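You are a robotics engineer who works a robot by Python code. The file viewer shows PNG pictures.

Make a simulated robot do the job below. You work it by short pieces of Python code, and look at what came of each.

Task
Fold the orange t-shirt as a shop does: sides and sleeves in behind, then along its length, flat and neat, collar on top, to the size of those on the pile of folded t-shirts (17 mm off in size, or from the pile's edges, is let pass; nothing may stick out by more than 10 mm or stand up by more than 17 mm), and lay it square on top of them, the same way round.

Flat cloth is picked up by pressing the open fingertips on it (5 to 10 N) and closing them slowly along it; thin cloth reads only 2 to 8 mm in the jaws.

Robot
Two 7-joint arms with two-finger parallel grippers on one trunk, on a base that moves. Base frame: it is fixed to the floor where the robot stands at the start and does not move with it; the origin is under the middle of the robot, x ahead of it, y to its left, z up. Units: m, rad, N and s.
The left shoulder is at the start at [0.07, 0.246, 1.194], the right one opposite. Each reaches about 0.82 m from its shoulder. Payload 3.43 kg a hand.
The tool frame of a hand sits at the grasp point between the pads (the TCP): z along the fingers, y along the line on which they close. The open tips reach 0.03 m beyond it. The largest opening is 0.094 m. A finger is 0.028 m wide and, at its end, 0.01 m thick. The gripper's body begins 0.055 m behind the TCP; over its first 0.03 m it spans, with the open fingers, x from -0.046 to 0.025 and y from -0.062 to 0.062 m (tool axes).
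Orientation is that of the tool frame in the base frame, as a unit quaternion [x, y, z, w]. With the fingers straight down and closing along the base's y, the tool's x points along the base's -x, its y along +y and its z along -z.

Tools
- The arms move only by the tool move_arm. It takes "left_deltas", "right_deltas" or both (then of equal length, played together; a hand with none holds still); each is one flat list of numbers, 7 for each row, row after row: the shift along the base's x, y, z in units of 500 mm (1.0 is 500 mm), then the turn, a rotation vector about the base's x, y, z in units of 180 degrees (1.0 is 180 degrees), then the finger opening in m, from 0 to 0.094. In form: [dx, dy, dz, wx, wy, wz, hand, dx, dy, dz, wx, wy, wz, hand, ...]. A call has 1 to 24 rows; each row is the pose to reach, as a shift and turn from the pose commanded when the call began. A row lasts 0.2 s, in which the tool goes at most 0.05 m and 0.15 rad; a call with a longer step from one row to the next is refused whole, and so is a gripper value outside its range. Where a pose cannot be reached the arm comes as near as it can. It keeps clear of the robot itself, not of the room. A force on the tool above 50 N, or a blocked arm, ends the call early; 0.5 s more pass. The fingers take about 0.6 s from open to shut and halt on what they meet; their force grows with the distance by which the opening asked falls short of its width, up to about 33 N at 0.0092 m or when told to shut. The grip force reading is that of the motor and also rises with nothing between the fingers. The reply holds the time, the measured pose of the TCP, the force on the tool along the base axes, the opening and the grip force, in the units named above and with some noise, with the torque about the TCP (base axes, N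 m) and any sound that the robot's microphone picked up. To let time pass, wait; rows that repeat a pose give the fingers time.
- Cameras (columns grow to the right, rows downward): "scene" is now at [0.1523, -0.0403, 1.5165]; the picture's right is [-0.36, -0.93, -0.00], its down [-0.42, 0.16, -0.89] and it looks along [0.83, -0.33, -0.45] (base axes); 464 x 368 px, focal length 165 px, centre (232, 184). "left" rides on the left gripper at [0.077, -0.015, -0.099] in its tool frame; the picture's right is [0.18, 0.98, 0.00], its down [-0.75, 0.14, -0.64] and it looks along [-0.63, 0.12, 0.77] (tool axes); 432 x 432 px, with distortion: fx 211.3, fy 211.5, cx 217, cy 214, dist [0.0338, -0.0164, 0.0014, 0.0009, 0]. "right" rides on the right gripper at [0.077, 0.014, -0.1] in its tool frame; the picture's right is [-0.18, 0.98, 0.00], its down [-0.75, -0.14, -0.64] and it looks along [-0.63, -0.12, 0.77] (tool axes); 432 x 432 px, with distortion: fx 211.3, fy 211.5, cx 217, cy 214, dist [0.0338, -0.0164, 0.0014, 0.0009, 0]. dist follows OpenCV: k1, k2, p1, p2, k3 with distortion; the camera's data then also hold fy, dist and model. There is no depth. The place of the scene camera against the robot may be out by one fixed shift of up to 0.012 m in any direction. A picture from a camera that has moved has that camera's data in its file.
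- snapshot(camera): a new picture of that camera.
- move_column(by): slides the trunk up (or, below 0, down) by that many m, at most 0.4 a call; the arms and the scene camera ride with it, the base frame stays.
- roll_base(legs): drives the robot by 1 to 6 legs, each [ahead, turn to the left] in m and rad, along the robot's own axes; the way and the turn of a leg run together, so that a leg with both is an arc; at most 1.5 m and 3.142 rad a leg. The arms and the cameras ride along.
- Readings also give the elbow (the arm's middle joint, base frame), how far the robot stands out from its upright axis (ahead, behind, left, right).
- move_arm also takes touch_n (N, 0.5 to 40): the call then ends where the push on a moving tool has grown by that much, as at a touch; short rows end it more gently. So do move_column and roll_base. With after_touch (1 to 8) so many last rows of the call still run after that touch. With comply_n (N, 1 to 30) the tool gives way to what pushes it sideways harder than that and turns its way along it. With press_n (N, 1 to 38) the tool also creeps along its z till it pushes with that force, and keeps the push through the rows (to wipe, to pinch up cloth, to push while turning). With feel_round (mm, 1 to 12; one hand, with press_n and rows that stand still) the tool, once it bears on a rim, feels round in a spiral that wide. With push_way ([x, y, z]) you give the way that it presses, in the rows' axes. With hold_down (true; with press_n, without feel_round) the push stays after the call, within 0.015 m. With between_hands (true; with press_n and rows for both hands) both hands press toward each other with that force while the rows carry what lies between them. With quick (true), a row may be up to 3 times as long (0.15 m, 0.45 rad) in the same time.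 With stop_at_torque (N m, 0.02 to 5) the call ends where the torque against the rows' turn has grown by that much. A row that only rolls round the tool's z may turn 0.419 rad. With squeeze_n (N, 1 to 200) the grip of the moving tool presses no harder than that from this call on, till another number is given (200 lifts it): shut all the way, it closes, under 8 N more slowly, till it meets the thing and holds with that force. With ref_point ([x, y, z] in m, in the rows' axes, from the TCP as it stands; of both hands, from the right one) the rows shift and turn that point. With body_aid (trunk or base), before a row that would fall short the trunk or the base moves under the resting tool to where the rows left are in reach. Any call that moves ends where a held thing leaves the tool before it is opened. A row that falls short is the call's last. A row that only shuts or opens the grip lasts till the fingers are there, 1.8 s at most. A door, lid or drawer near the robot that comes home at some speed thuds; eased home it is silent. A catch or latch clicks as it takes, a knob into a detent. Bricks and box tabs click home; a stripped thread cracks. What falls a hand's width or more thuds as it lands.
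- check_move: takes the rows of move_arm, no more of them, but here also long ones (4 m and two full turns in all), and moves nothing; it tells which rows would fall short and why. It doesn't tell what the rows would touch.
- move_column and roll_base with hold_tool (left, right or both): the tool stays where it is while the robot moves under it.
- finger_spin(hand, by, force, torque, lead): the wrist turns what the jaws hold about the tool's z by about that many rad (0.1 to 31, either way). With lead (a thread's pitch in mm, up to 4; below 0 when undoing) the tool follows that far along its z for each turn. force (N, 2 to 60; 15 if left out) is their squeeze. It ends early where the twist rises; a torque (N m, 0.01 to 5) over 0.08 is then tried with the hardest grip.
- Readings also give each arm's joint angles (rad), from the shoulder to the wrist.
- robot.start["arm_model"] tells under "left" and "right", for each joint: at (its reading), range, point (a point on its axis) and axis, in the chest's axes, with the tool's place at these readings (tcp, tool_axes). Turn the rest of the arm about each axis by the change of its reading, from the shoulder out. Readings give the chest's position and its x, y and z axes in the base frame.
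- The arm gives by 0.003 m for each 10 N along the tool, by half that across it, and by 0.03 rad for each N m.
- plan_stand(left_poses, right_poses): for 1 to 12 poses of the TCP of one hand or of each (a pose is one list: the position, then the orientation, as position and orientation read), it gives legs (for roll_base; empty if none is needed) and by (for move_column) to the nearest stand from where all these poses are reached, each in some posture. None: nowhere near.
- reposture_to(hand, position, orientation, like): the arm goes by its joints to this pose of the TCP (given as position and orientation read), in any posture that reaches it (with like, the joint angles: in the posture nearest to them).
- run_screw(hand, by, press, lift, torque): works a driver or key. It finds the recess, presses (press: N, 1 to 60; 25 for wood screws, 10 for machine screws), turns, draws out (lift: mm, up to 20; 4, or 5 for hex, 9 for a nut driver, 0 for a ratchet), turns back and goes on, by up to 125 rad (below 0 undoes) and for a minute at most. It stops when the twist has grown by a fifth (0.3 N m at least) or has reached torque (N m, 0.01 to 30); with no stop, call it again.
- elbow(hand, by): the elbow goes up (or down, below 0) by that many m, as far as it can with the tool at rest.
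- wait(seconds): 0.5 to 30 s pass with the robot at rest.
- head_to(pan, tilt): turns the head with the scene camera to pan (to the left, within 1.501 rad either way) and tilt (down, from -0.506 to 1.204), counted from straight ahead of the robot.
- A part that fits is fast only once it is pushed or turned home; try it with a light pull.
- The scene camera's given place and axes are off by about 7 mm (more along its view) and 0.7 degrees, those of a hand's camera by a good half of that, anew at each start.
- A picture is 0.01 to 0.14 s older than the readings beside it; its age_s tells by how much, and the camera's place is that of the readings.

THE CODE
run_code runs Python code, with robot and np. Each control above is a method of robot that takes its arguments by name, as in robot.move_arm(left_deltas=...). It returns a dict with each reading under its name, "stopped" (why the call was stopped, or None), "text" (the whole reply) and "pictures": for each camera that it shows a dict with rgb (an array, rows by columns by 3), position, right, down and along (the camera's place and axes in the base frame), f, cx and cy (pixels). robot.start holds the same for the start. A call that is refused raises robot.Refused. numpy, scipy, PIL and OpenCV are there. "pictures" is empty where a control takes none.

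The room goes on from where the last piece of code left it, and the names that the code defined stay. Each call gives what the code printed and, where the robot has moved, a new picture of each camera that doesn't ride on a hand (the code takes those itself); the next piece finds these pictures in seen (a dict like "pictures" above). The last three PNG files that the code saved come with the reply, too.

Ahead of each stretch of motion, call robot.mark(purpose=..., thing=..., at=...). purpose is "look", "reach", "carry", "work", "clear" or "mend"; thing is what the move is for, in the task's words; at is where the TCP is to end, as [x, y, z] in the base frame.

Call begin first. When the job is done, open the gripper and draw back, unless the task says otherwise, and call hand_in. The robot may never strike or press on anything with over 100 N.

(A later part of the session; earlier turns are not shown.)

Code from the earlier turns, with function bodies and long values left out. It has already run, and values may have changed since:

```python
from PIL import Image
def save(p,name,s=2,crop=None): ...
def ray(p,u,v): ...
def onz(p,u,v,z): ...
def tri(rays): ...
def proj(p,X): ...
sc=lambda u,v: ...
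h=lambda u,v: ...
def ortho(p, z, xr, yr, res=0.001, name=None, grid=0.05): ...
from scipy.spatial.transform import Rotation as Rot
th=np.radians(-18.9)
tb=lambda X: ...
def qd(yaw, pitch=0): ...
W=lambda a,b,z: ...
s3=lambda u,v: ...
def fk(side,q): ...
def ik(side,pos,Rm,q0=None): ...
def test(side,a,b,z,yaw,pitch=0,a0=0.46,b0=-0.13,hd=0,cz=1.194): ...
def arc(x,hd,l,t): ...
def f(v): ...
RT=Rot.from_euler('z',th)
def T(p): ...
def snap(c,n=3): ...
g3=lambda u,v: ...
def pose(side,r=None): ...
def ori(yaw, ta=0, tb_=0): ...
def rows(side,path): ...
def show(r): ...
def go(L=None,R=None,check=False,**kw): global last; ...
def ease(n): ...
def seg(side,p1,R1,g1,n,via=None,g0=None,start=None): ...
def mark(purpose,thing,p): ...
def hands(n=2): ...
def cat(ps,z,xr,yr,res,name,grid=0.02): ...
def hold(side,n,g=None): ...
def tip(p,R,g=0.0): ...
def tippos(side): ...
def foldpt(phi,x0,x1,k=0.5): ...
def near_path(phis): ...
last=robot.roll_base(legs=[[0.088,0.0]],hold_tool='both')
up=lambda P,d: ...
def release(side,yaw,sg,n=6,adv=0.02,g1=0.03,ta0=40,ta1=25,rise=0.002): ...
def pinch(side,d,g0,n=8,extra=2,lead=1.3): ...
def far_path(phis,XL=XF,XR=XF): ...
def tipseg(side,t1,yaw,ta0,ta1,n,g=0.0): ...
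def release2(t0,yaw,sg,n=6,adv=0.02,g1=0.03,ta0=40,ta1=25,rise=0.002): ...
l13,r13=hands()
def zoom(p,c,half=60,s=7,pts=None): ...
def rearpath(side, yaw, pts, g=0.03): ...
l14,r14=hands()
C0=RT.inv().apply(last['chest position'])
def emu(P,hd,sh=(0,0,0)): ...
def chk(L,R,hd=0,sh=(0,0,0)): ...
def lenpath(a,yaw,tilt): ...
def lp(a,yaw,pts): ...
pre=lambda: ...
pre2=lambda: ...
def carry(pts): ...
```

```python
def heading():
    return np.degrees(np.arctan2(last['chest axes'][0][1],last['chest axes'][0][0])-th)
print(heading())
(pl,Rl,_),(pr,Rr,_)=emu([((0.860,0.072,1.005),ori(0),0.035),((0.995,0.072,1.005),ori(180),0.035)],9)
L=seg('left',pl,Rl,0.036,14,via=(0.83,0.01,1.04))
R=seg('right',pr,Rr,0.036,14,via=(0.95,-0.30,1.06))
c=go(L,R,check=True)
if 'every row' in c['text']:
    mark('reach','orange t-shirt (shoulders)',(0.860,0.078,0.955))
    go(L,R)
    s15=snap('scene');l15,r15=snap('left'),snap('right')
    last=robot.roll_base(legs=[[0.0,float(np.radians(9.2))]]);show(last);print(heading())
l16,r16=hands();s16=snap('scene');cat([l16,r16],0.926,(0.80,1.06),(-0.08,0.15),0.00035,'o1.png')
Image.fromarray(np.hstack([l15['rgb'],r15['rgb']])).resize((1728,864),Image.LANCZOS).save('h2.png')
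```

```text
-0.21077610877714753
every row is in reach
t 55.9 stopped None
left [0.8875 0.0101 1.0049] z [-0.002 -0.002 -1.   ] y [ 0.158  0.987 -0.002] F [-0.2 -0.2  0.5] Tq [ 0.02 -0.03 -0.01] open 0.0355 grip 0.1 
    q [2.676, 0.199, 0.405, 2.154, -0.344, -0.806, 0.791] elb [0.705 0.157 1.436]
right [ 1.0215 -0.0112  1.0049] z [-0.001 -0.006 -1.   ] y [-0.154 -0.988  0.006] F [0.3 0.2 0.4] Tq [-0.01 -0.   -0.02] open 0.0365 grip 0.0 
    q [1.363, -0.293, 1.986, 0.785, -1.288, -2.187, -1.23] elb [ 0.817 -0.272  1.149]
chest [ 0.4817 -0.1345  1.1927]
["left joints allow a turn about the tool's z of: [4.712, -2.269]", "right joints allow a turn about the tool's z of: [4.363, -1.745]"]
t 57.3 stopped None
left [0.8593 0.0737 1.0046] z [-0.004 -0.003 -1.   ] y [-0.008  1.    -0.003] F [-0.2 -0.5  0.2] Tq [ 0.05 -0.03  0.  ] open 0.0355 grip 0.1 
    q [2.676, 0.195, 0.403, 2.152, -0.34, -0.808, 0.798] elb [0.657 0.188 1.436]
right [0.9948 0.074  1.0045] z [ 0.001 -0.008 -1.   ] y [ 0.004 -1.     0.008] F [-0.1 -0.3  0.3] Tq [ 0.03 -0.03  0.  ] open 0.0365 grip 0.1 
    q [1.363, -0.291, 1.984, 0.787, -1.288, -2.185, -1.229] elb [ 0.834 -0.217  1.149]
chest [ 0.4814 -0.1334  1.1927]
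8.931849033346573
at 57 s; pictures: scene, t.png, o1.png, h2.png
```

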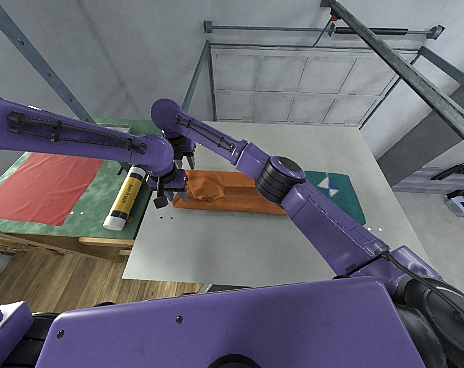

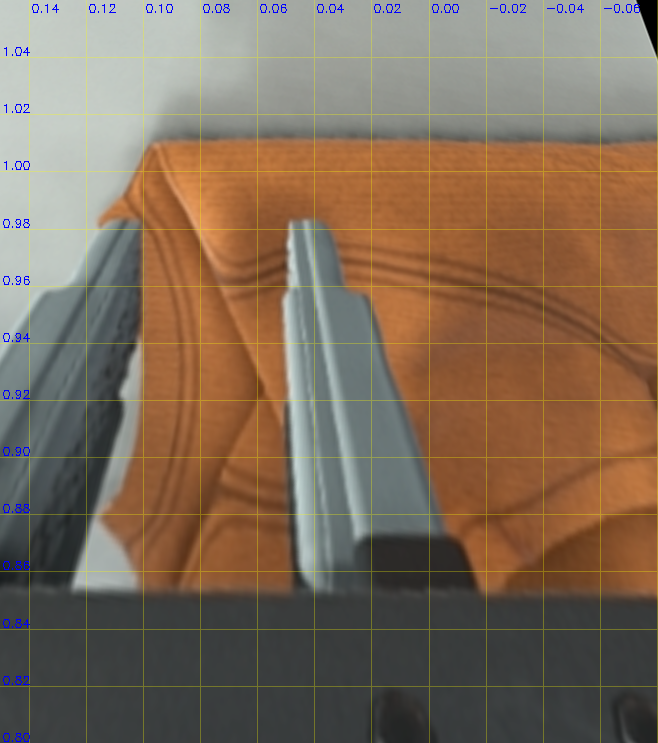

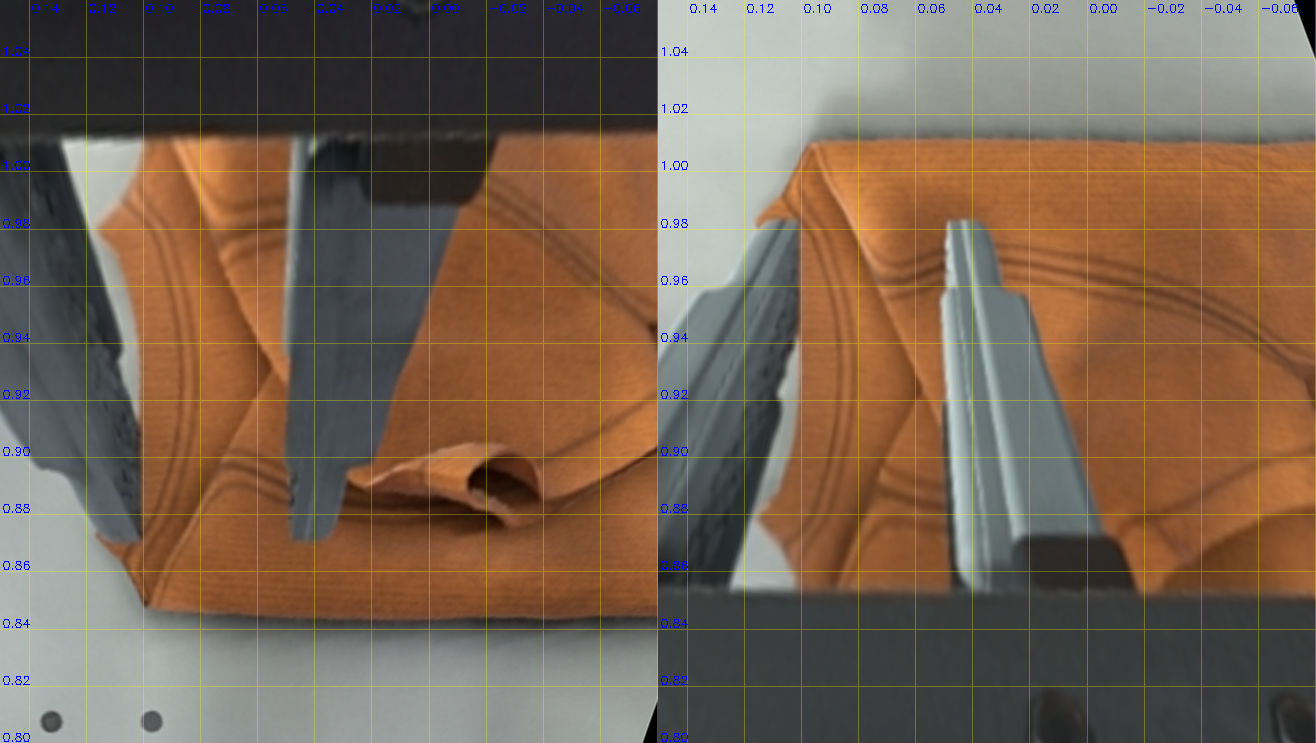

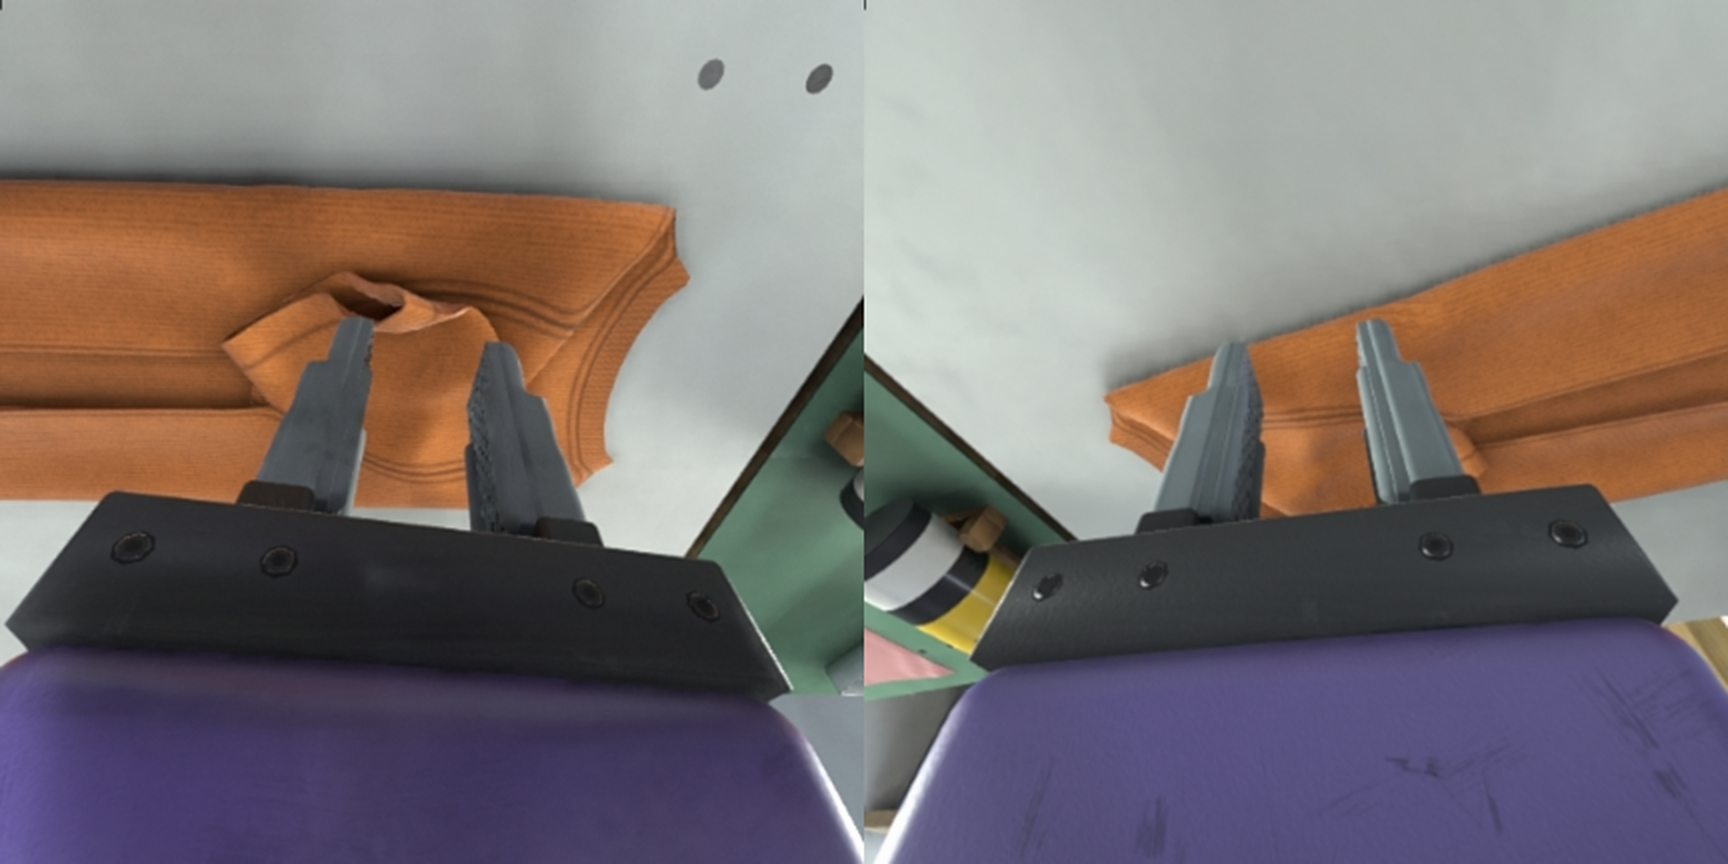

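```python
c16=proj(l16,np.array([0.885,-0.01,0.94]))[0][0].round().astype(int);print(c16)
c15=(180,155)
Image.fromarray(np.hstack([zoom(l15,c15,70,6),zoom(l16,tuple(c16),70,6)])).save('z.png')
c=proj(r16,np.array([0.885,-0.01,0.94]))[0][0].round().astype(int);print(c)
c2=proj(l14,np.array([0.885,-0.01,0.94]))[0][0].round().astype(int);print(c2)
Image.fromarray(np.hstack([zoom(r16,tuple(c),70,6),zoom(l14,tuple(c2),70,6)])).save('z2.png')
```

```text
[114 170]
[308 238]
[280 218]
at 57 s; pictures: z.png, z2.png
```

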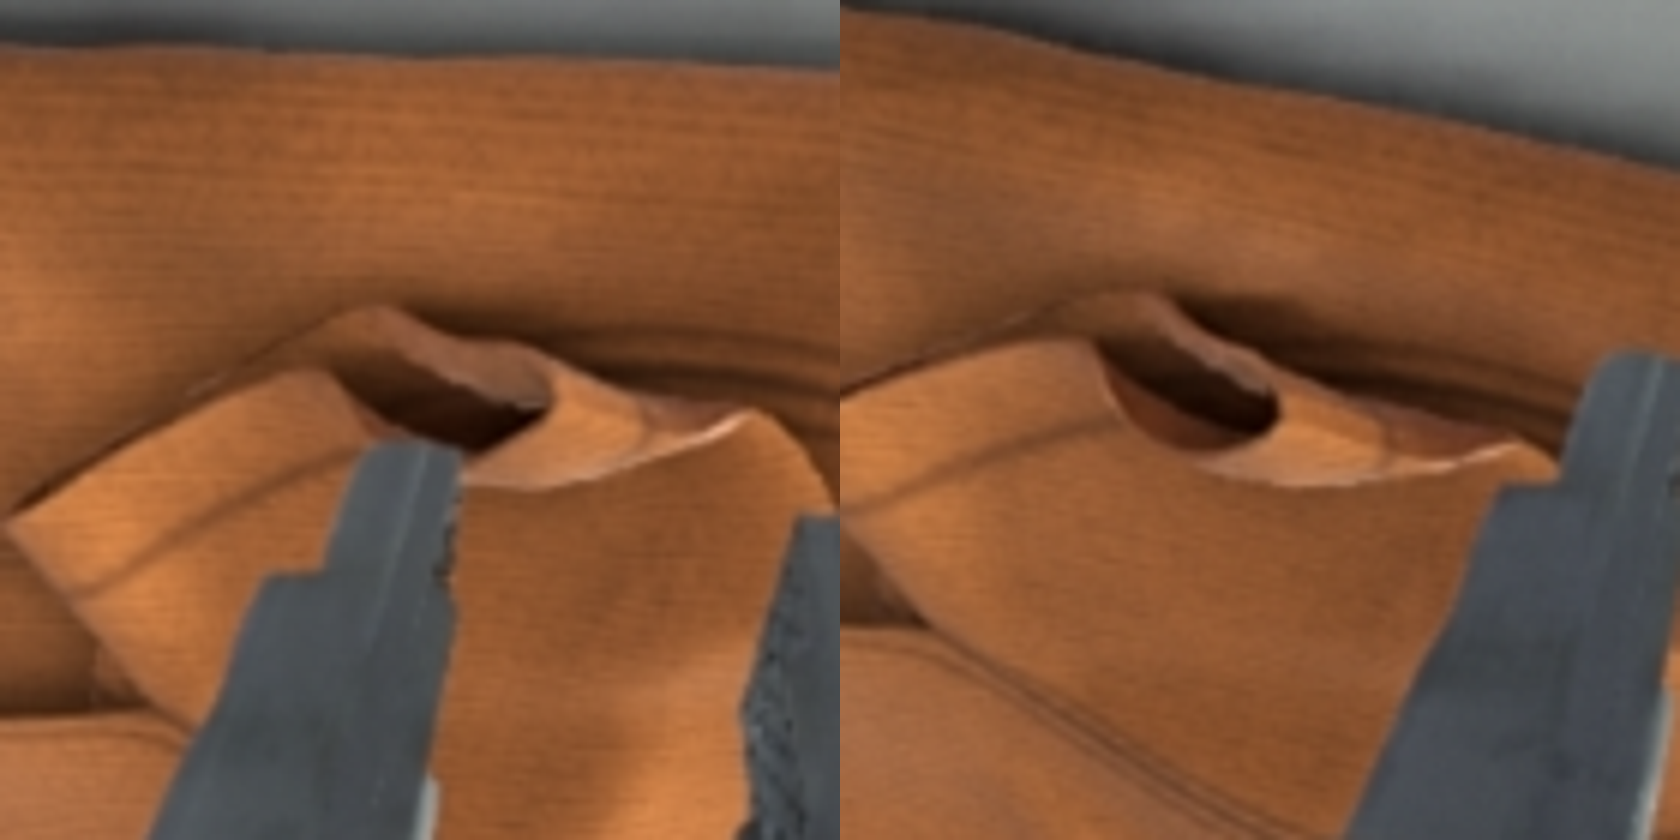

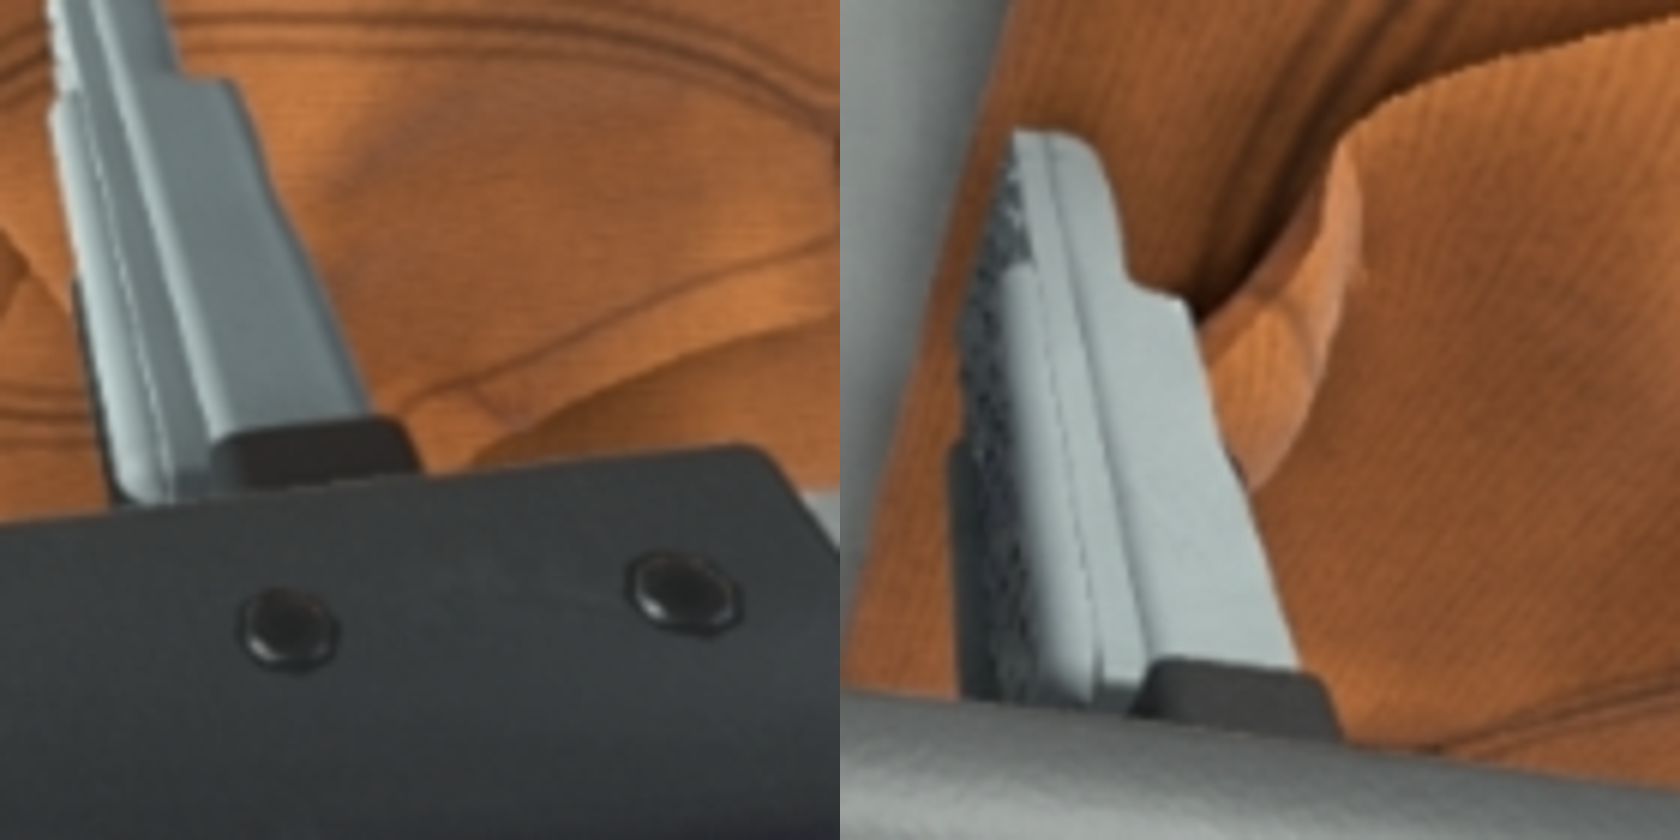

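```python
zc=lambda c,u,v,half=70,s=6:(c[0]-half+u/s-.5,c[1]-half+v/s-.5)
for nm,a,b in [('cuff corner',(550,392),(1278-840,402)),('seam',(642,425),(1383-840,445)),('loop',(375,305),(1135-840,290)),('kink',(750,410),(1520-840,442)),('upper',(325,372),(1088-840,343))]:
    print(nm,tri([ray(l15,*zc(c15,*a)),ray(l16,*zc(c16,*b))]))
print('near shoulder',tri([ray(l15,*h(675,207)),ray(l16,*proj(l16,np.array([0.8485,0.099,0.926]))[0][0])]))
print('near neck',tri([ray(l15,*h(689,279)),ray(l16,*proj(l16,np.array([0.872,0.1165,0.926]))[0][0]),ray(r16,*proj(r16,np.array([0.879,0.115,0.926]))[0][0])]))
print('far shoulder',tri([ray(r15,*h(1105-864,397)),ray(r16,*proj(r16,np.array([1.010,0.096,0.926]))[0][0]),ray(l13,*h(820,108))]))
```

```text
cuff corner (array([ 0.872 , -0.0012,  0.9559]), [0.0002, 0.0002])
seam (array([0.8778, 0.0101, 0.9521]), [0.0, 0.0])
loop (array([ 0.868 , -0.0243,  0.9404]), [0.0001, 0.0001])
kink (array([0.8817, 0.025 , 0.9384]), [0.0003, 0.0003])
upper (array([ 0.8771, -0.0318,  0.9403]), [0.0001, 0.0001])
near shoulder (array([0.8453, 0.0971, 0.9323]), [0.0009, 0.0009])
near neck (array([0.874 , 0.1175, 0.922 ]), [0.0009, 0.0003, 0.0012])
far shoulder (array([1.0104, 0.0975, 0.9281]), [0.0014, 0.0019, 0.0032])
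at 57 s; pictures: none, as the robot has not moved
```

```python
L=[((0.868,0.052,1.002),ori(0),0.028),((0.880,0.022,0.998),ori(0),0.018),((0.888,0.003,0.990),ori(0),0.014),((0.884,0.0,0.978),ori(0),0.014),((0.874,0.0,0.967),ori(0),0.014),((0.866,0.0,0.960),ori(0),0.014),((0.864,0.0,0.957),ori(0),0.014),((0.864,0.0,0.957),ori(0),0.014)]
c=go(L,None,check=True)
if 'every row' in c['text']:
    mark('mend','orange t-shirt (press the standing cuff corner flat)',L[-1][0])
    go(L)
    L=seg('left',(0.862,0.072,0.975),ori(0),0.036,6,via=(0.863,0.005,1.0))
    R=seg('right',(0.993,0.072,0.975),ori(180),0.036,6)
    mark('reach','orange t-shirt (shoulders)',(0.862,0.072,0.955))
    go(L,R)
l17,r17=hands()
```

```text
left hand would fall short: row 3, 4 (row 3: the arm would meet the other arm; short by 0.022 m and 0.0 rad; another posture of the arm reaches the last pose; with body_aid the robot looks for a place from which the rows are in reach)
at 57 s; pictures: scene, h.png
```

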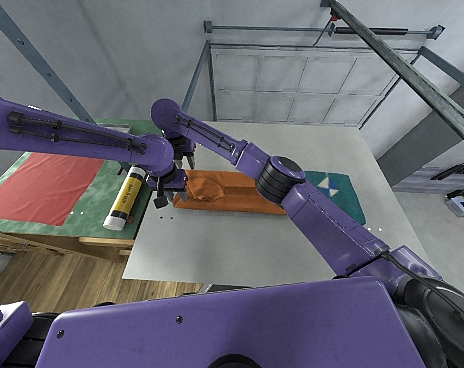

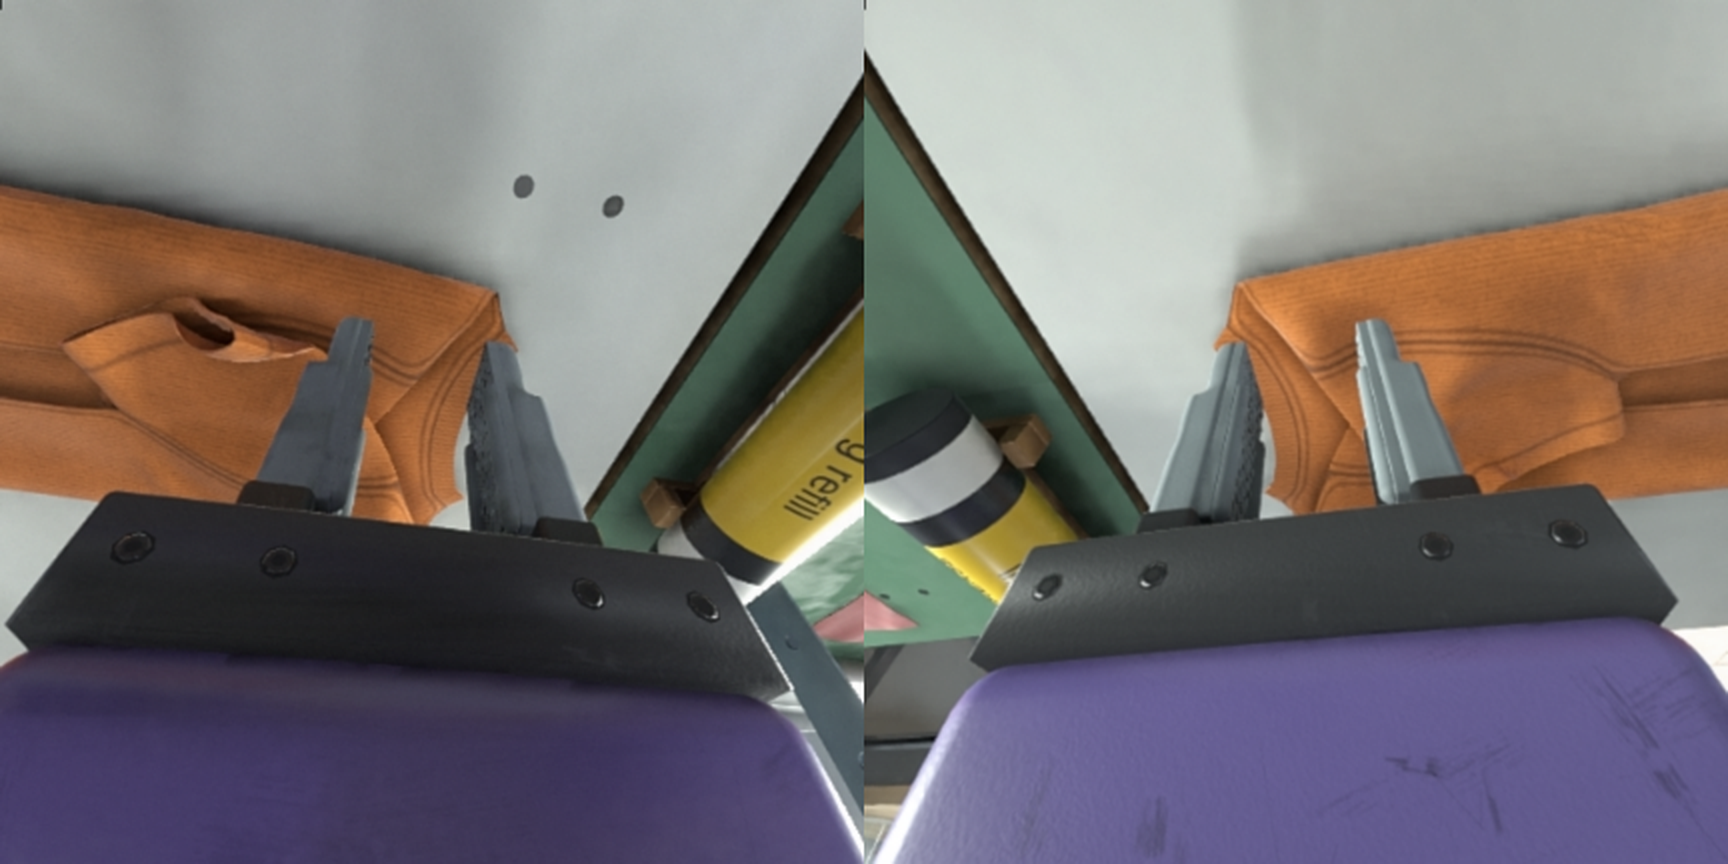

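```python
L=[tip((0.868,0.052,0.973),ori(0,4),0.028),tip((0.881,0.022,0.969),ori(0,10),0.018),tip((0.891,0.003,0.962),ori(0,14),0.014),tip((0.886,0.0,0.950),ori(0,13),0.014),tip((0.875,0.0,0.939),ori(0,9),0.014),tip((0.867,0.0,0.931),ori(0,6),0.014),tip((0.865,0.0,0.928),ori(0,5),0.014),tip((0.865,0.0,0.928),ori(0,5),0.014)]
c=go(L,None,check=True)
if 'every row' in c['text']:
    mark('mend','orange t-shirt (press the standing cuff corner flat)',L[-1][0])
    go(L)
    L=seg('left',(0.862,0.072,0.975),ori(0),0.036,6,via=(0.863,0.005,1.0))
    R=seg('right',(0.993,0.072,0.975),ori(180),0.036,6)
    c=go(L,R,check=True)
    if 'every row' in c['text']:
        mark('reach','orange t-shirt (shoulders)',(0.862,0.072,0.955))
        go(L,R)
l17,r17=hands()
```

```text
every row is in reach
t 59.3 stopped None
left [ 0.8622 -0.0013  0.9586] z [ 0.086  0.004 -0.996] y [-0.004  1.     0.004] F [ 1.2 -0.4  0.1] Tq [0.07 0.08 0.01] open 0.0135 grip 0.0 
    q [2.592, -0.087, 0.508, 2.126, -0.382, -0.532, 0.922] elb [0.689 0.107 1.424]
right [0.995  0.0729 1.0045] z [ 0.001 -0.006 -1.   ] y [ 0.003 -1.     0.006] F [0.2 0.5 0.4] Tq [-0.07  0.02 -0.03] open 0.0365 grip 0.1 
    q [1.363, -0.291, 1.984, 0.787, -1.288, -2.185, -1.229] elb [ 0.834 -0.217  1.149]
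chest [ 0.4817 -0.1345  1.1927]
["left joints allow a turn about the tool's z of: [4.712, -1.222]"]
every row is in reach
t 61.6 stopped None
left [0.8626 0.0727 0.9743] z [ 0.  0. -1.] y [-0.  1.  0.] F [-0.1 -0.3  0.6] Tq [ 0.04 -0.02 -0.01] open 0.0365 grip 0.0 
    q [2.595, 0.154, 0.384, 2.14, -0.4, -0.709, 0.785] elb [0.678 0.179 1.424]
right [0.9928 0.0722 0.9749] z [-0.     0.002 -1.   ] y [ 0.005 -1.    -0.002] F [0.2 0.1 0.6] Tq [0.01 0.   0.  ] open 0.0365 grip 0.0 
    q [1.312, -0.269, 1.946, 0.817, -1.337, -2.107, -1.264] elb [ 0.835 -0.223  1.134]
chest [ 0.4818 -0.1341  1.1925]
["left joints allow a turn about the tool's z of: [4.538, -2.269]", "right joints allow a turn about the tool's z of: [4.363, -1.745]"]
at 62 s; pictures: scene, h.png
```

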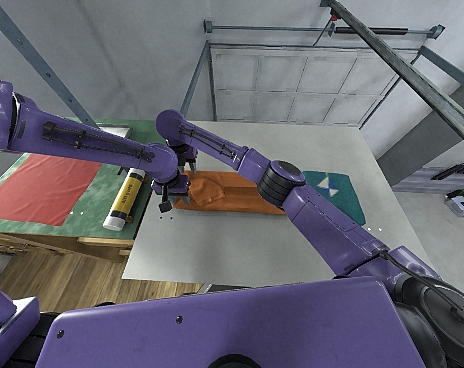

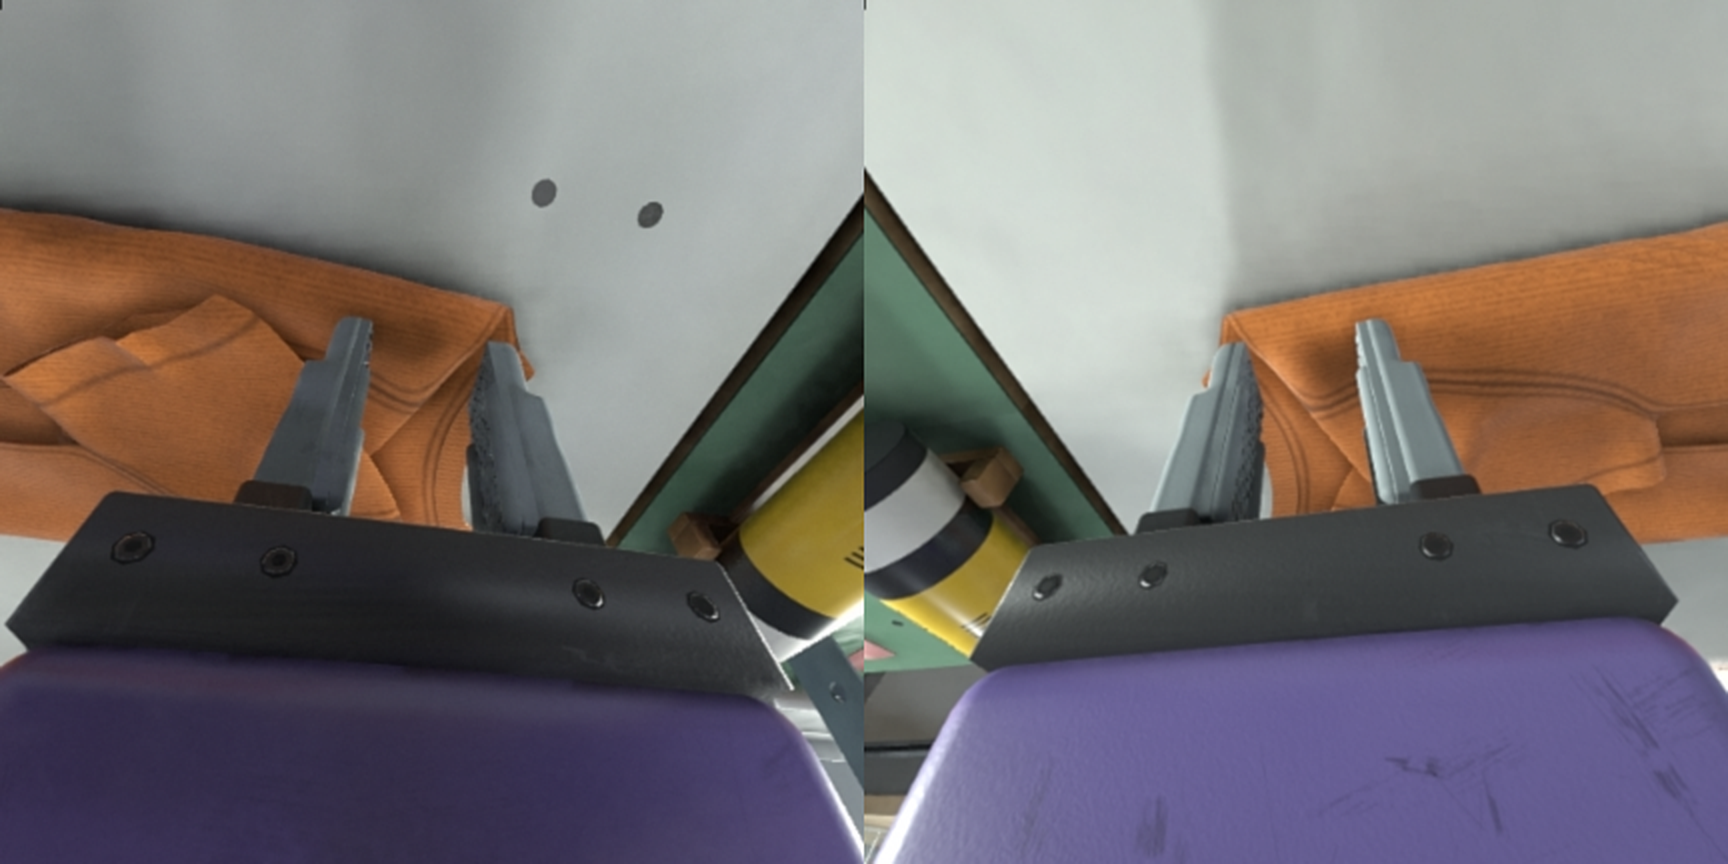

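```python
mark('reach','orange t-shirt (shoulders)',(0.862,0.0715,0.954))
L=seg('left',(0.862,0.0715,0.958),ori(0,0,-1.5),0.040,3)
R=seg('right',(0.993,0.0715,0.958),ori(180,0,-1.5),0.040,3)
go(L,R)
go(hold('left',4,0.040),hold('right',4,0.040),press_n=7)
l18,r18=hands()
bi=[tippos(s)[1]-last[s+'_opening']/2 for s in('left','right')];print(bi)
```

```text
t 62.7 stopped None
left [0.8621 0.0717 0.9581] z [ 0.001 -0.03  -1.   ] y [-0.    1.   -0.03] F [-0.4  0.1  0.8] Tq [-0.01 -0.08  0.01] open 0.0395 grip 0.1 
    q [2.548, 0.157, 0.372, 2.136, -0.426, -0.648, 0.761] elb [0.689 0.183 1.416]
right [0.993  0.0716 0.9583] z [ 0.002 -0.026 -1.   ] y [-0.008 -1.     0.026] F [ 0.2 -0.8  1. ] Tq [ 0.1   0.   -0.01] open 0.0393 grip 0.1 
    q [1.304, -0.293, 1.913, 0.764, -1.358, -2.079, -1.285] elb [ 0.831 -0.217  1.131]
chest [ 0.4816 -0.1344  1.1925]
["left joints allow a turn about the tool's z of: [4.538, -2.269]", "right joints allow a turn about the tool's z of: [4.363, -1.571]"]
t 63.8 stopped None
left [0.8619 0.0708 0.9547] z [ 0.001 -0.03  -1.   ] y [-0.    1.   -0.03] F [-0.3 -0.3  2.6] Tq [ 0.07 -0.06  0.03] open 0.0395 grip 0.1 
    q [2.539, 0.15, 0.37, 2.133, -0.431, -0.637, 0.761] elb [0.691 0.18  1.414]
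right [0.9928 0.0716 0.9547] z [ 0.002 -0.026 -1.   ] y [-0.008 -1.     0.026] F [-0.1 -0.1  3.6] Tq [-0.03 -0.03 -0.01] open 0.0393 grip 0.1 
    q [1.3, -0.293, 1.906, 0.761, -1.363, -2.068, -1.292] elb [ 0.83  -0.217  1.13 ]
chest [ 0.4813 -0.1344  1.1925]
["left joints allow a turn about the tool's z of: [4.538, -2.269]", "right joints allow a turn about the tool's z of: [4.363, -1.571]"]
[np.float64(0.05015536064545638), np.float64(0.051130214273713656)]
at 64 s; pictures: scene, h.png
```

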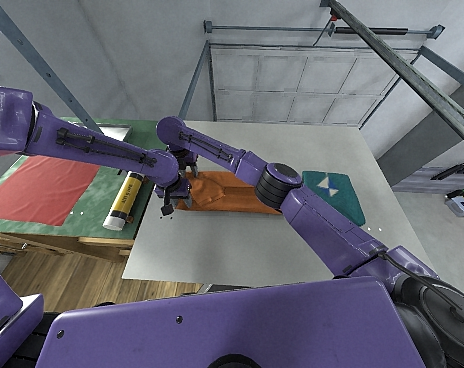

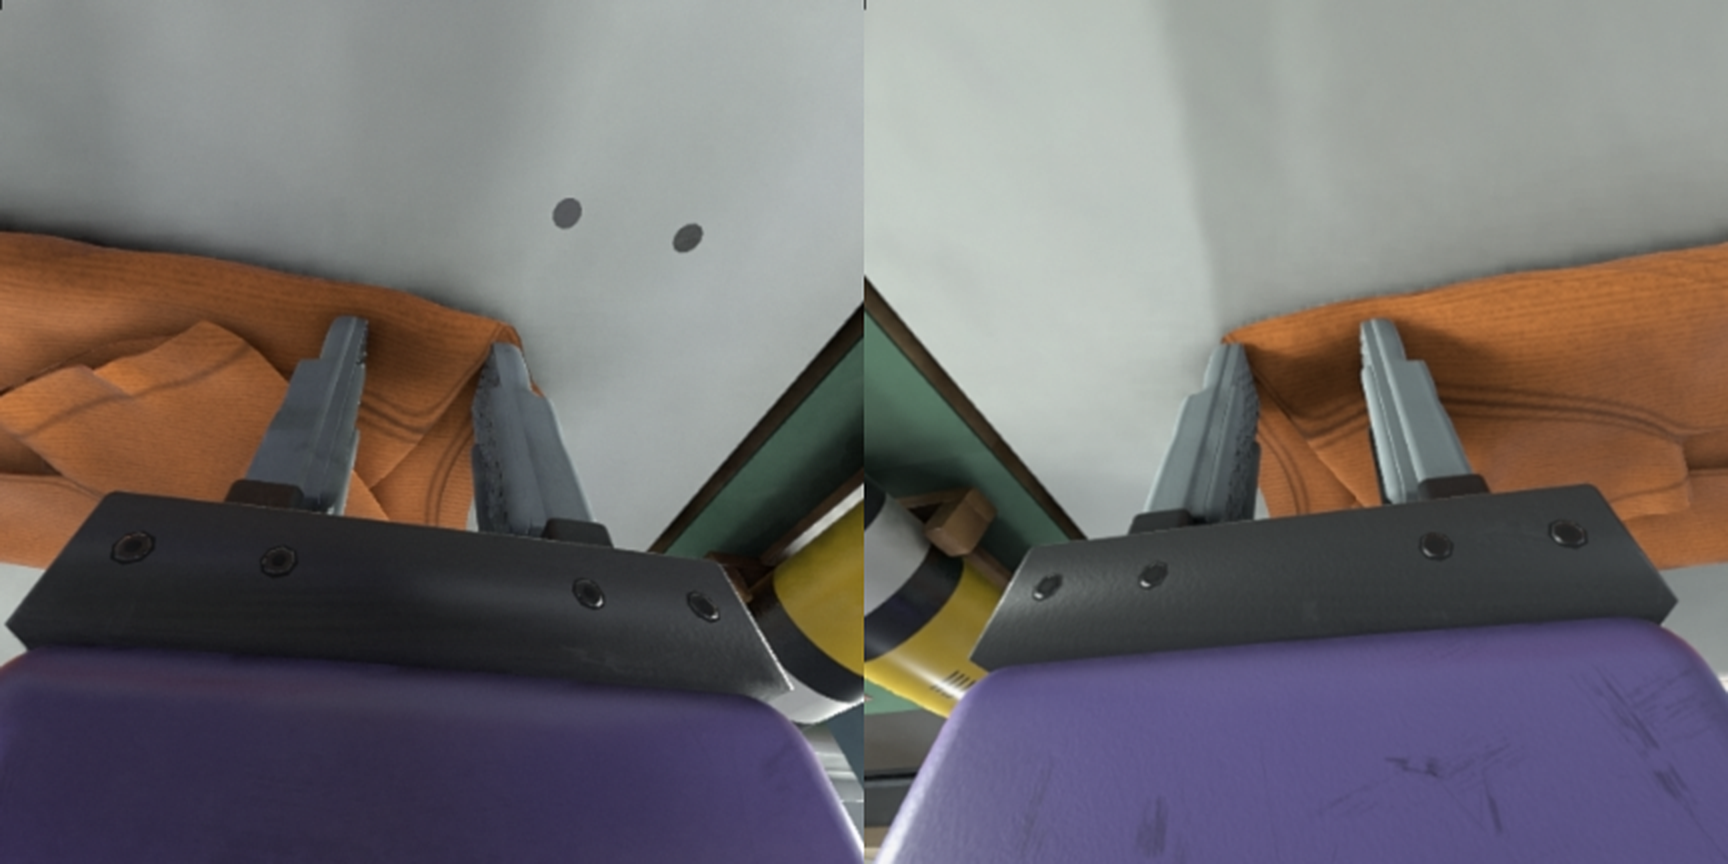

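```python
mark('work','orange t-shirt (pinch shoulders)',(0.862,0.055,0.954))
L=hold('left',3,0.0395)+pinch('left',(0,-0.0165,0),0.0395,n=9,extra=3,lead=1.0)
R=hold('right',3,0.0395)+pinch('right',(0,-0.0165,0),0.0395,n=9,extra=3,lead=1.0)
go(L,R,press_n=7)
l19,r19=hands()
Image.fromarray(np.hstack([zoom(l19,(216,170),60,7),zoom(r19,(216,170),60,7)])).save('z.png')
```

```text
t 71.8 stopped None
left [0.8612 0.055  0.9539] z [ 0.003 -0.03  -1.   ] y [ 0.004  1.    -0.03 ] F [1.3 1.  6.8] Tq [-0.05  0.02 -0.01] open 0.0065 grip 6.5 
    q [2.532, 0.108, 0.401, 2.126, -0.412, -0.625, 0.785] elb [0.695 0.168 1.414]
right [0.9918 0.056  0.9541] z [ 0.004 -0.022 -1.   ] y [-0.002 -1.     0.022] F [-1.1  2.9  7. ] Tq [-0.12 -0.06 -0.02] open 0.0068 grip 10.4 
    q [1.283, -0.208, 1.892, 0.887, -1.33, -2.087, -1.25] elb [ 0.841 -0.239  1.123]
chest [ 0.4804 -0.1345  1.1925]
["left joints allow a turn about the tool's z of: [4.538, -2.094]", "right joints allow a turn about the tool's z of: [4.363, -1.745]"]
at 72 s; pictures: scene, h.png, z.png
```

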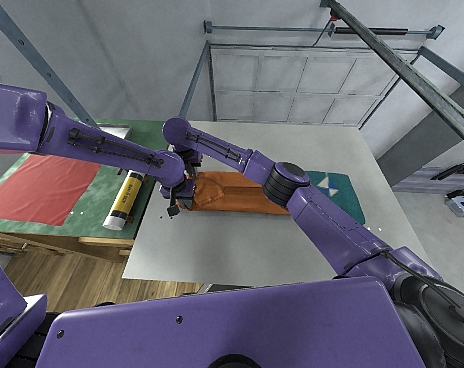

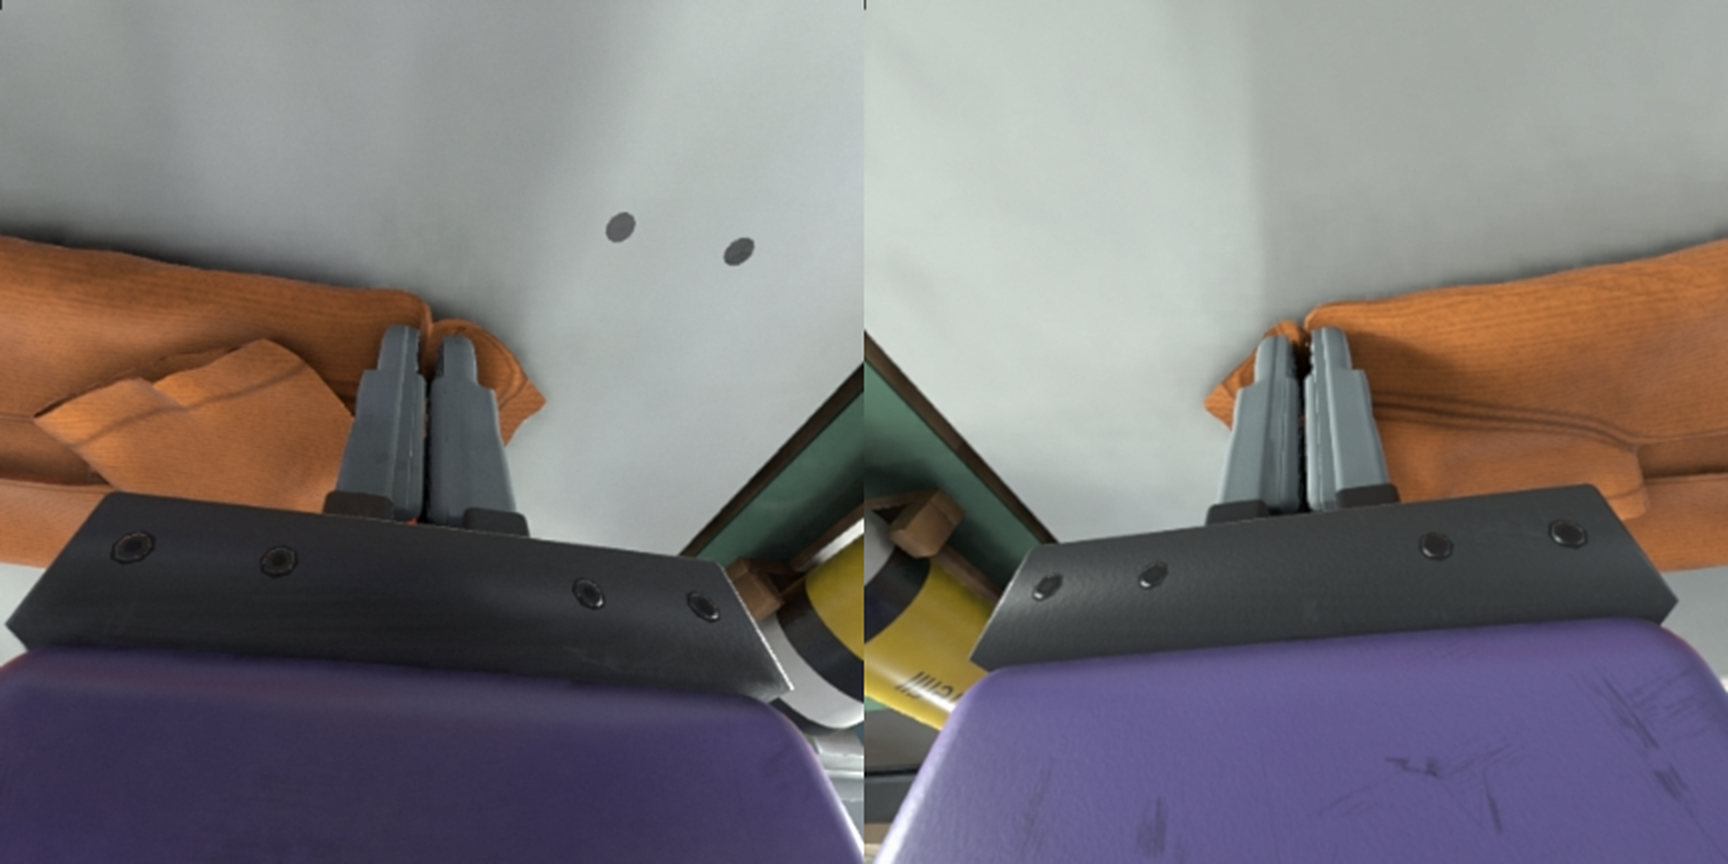

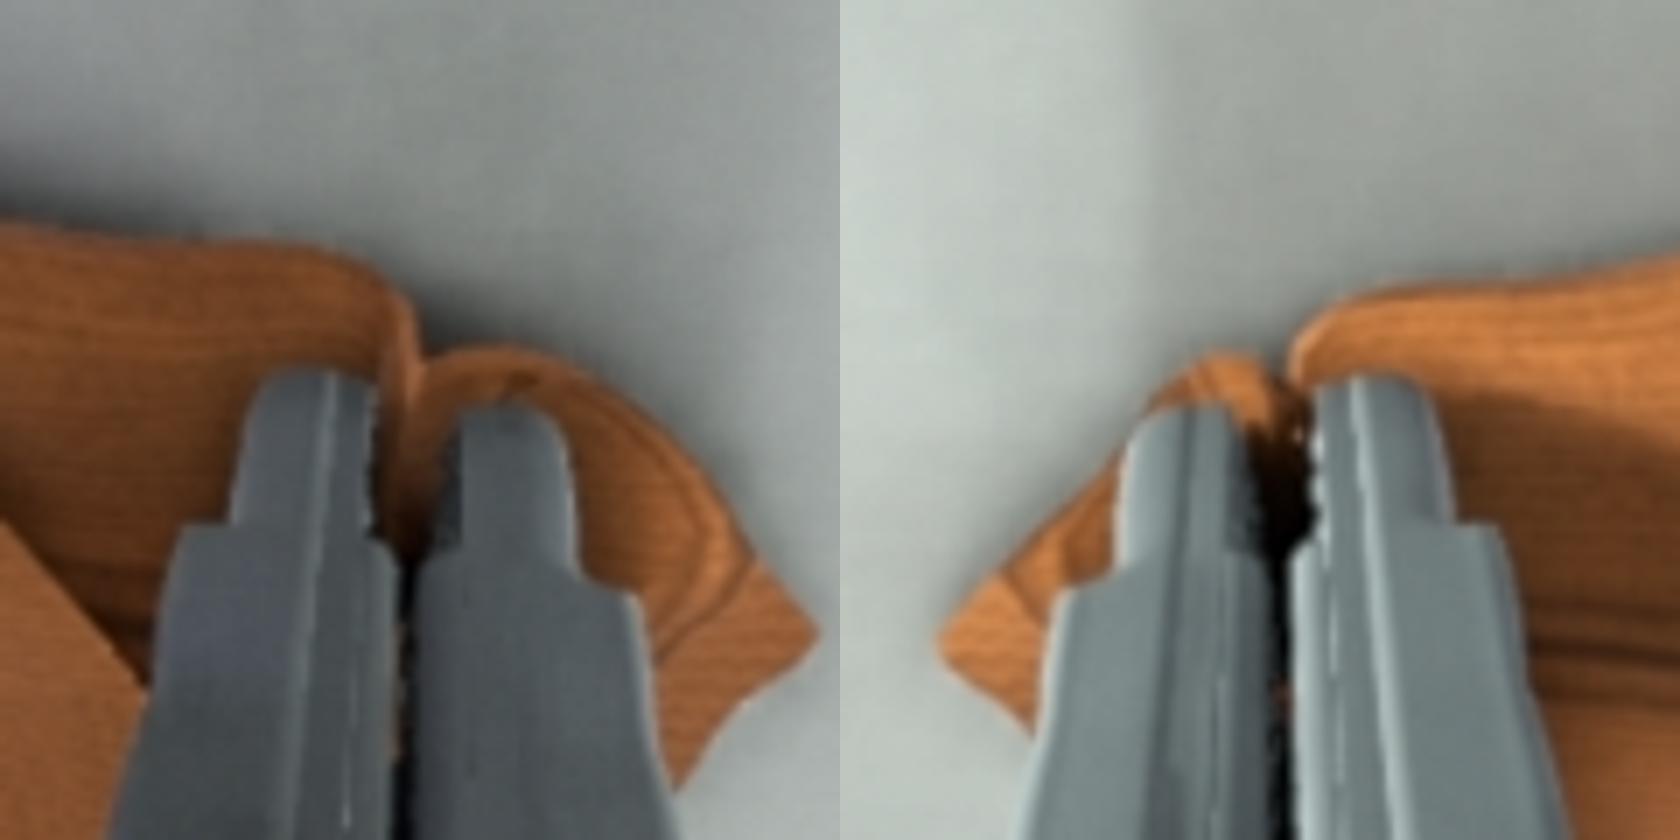

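```python
BM=-0.109
def len_path(phis,tilt=30,lean=8,b1=-0.269,ze=0.021):
    L=[];R=[]
    for ph in phis:
        u=np.clip((ph/np.pi-0.35)/0.6,0,1);t=-1.5+(tilt+1.5)*u
        b,z=foldpt(ph,0.0545,b1,0.3 if ph<np.pi/2 else 0.5)
        z=0.924+0.97*z+(ze-0.002)*(ph/np.pi)**2
        w=min(1,ph*2)
        L.append(tip((0.8612-0.001*w,b,z),ori(0,lean*u,t)));R.append(tip((0.992+0.001*w,b,z),ori(180,0,t)))
    return L,R
C0=RT.inv().apply(last['chest position']);C0[2]=0;H=heading()
for p0 in (0.33,0.40):
  L,R=len_path(ease(7)*np.pi*p0);print(p0,L[-1][0],chk(L,R))
  for hd in (-3,-7,-11):
    for tilt in (25,35):
        L,R=len_path(np.pi*(p0+(1-p0)*np.arange(0,13)/12),tilt,12)
        print(' ',hd,tilt,chk(L,R,hd-H).replace('; with body_aid the robot looks for a place from which the rows are in reach',''))
```

```text
0.33 [ 0.8602 -0.0241  1.0505] every row is in reach
  -3 25 every row is in reach
  -3 35 left hand would fall short: row 12, 13 (row 12: joint 2, 6 at its end (1 is at the shoulder); short by 0.007 m and 0.017 rad; no clear posture reaches the last pose from here)
  -7 25 every row is in reach
  -7 35 every row is in reach
  -11 25 right hand would fall short: row 1 (row 1: joint 2 at its end (1 is at the shoulder); short by 0.038 m and 0.087 rad; another posture of the arm reaches the last pose)
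  -11 35 right hand would fall short: row 1 (row 1: joint 2 at its end (1 is at the shoulder); short by 0.038 m and 0.087 rad; another posture of the arm reaches the last pose)
0.4 [ 0.8599 -0.0579  1.0777] every row is in reach
  -3 25 every row is in reach
  -3 35 left hand would fall short: row 11, 12, 13 (row 11: the arm would meet the robot's body; short by 0.01 m and 0.035 rad; no clear posture reaches the last pose from here)
  -7 25 every row is in reach
  -7 35 every row is in reach
  -11 25 every row is in reach
  -11 35 every row is in reach
at 72 s; pictures: scene
```

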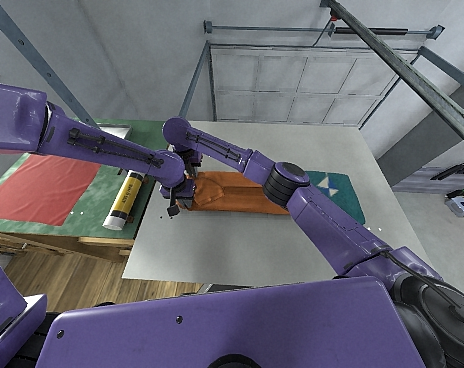

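```python
P0=0.36
L,R=len_path(ease(7)*np.pi*P0)
mark('work','orange t-shirt (fold along its length)',L[-1][0])
go(L,R)
if last['stopped'] is None and min(last['left_opening'],last['right_opening'])>0.003:
    last=robot.roll_base(legs=[[0.0,float(np.radians(-8-heading()))]],hold_tool='both');show(last);print(heading())
l20,r20=hands();s20=snap('scene');save(s20,'s.png',6,(110,120,330,250))
```

```text
t 73.8 stopped None
left [ 0.861  -0.0384  1.0594] z [ 0.002 -0.014 -1.   ] y [-0.     1.    -0.014] F [-0.3 -0.3 -0.2] Tq [ 0.06 -0.13  0.01] open 0.0055 grip 3.8 
    q [2.724, 0.038, 0.674, 2.016, -0.11, -0.981, 0.976] elb [0.651 0.134 1.449]
right [ 0.9943 -0.0388  1.0588] z [-0.002 -0.027 -1.   ] y [-0.002 -1.     0.027] F [-0.5  0.  -0.3] Tq [-0.01 -0.    0.  ] open 0.0042 grip 33.1 
    q [1.435, 0.148, 1.911, 1.337, -0.888, -2.386, -0.951] elb [ 0.877 -0.337  1.164]
chest [ 0.4817 -0.1341  1.1935]
["left joints allow a turn about the tool's z of: [5.585, -2.443]", "right joints allow a turn about the tool's z of: [4.887, -2.269]"]
t 77.5 stopped None
left [ 0.8614 -0.0403  1.0591] z [ 0.004 -0.013 -1.   ] y [ 0.006  1.    -0.013] F [ 0.5 -0.   0. ] Tq [-0.01 -0.03 -0.01] open 0.0055 grip 3.5 
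    q [2.941, 0.222, 0.408, 2.299, -0.155, -0.901, 1.031] elb [0.676 0.14  1.467]
right [ 0.9946 -0.0414  1.0588] z [-0.003 -0.021 -1.   ] y [-0.008 -1.     0.021] F [-0.2 -0.3 -0.4] Tq [ 0.02  0.01 -0.03] open 0.0042 grip 32.5 
    q [1.485, -0.372, 1.943, 0.815, -1.08, -2.299, -1.307] elb [ 0.791 -0.296  1.182]
chest [ 0.4816 -0.1344  1.1927]
-8.210855187933014
at 78 s; pictures: scene, h.png, s.png
```

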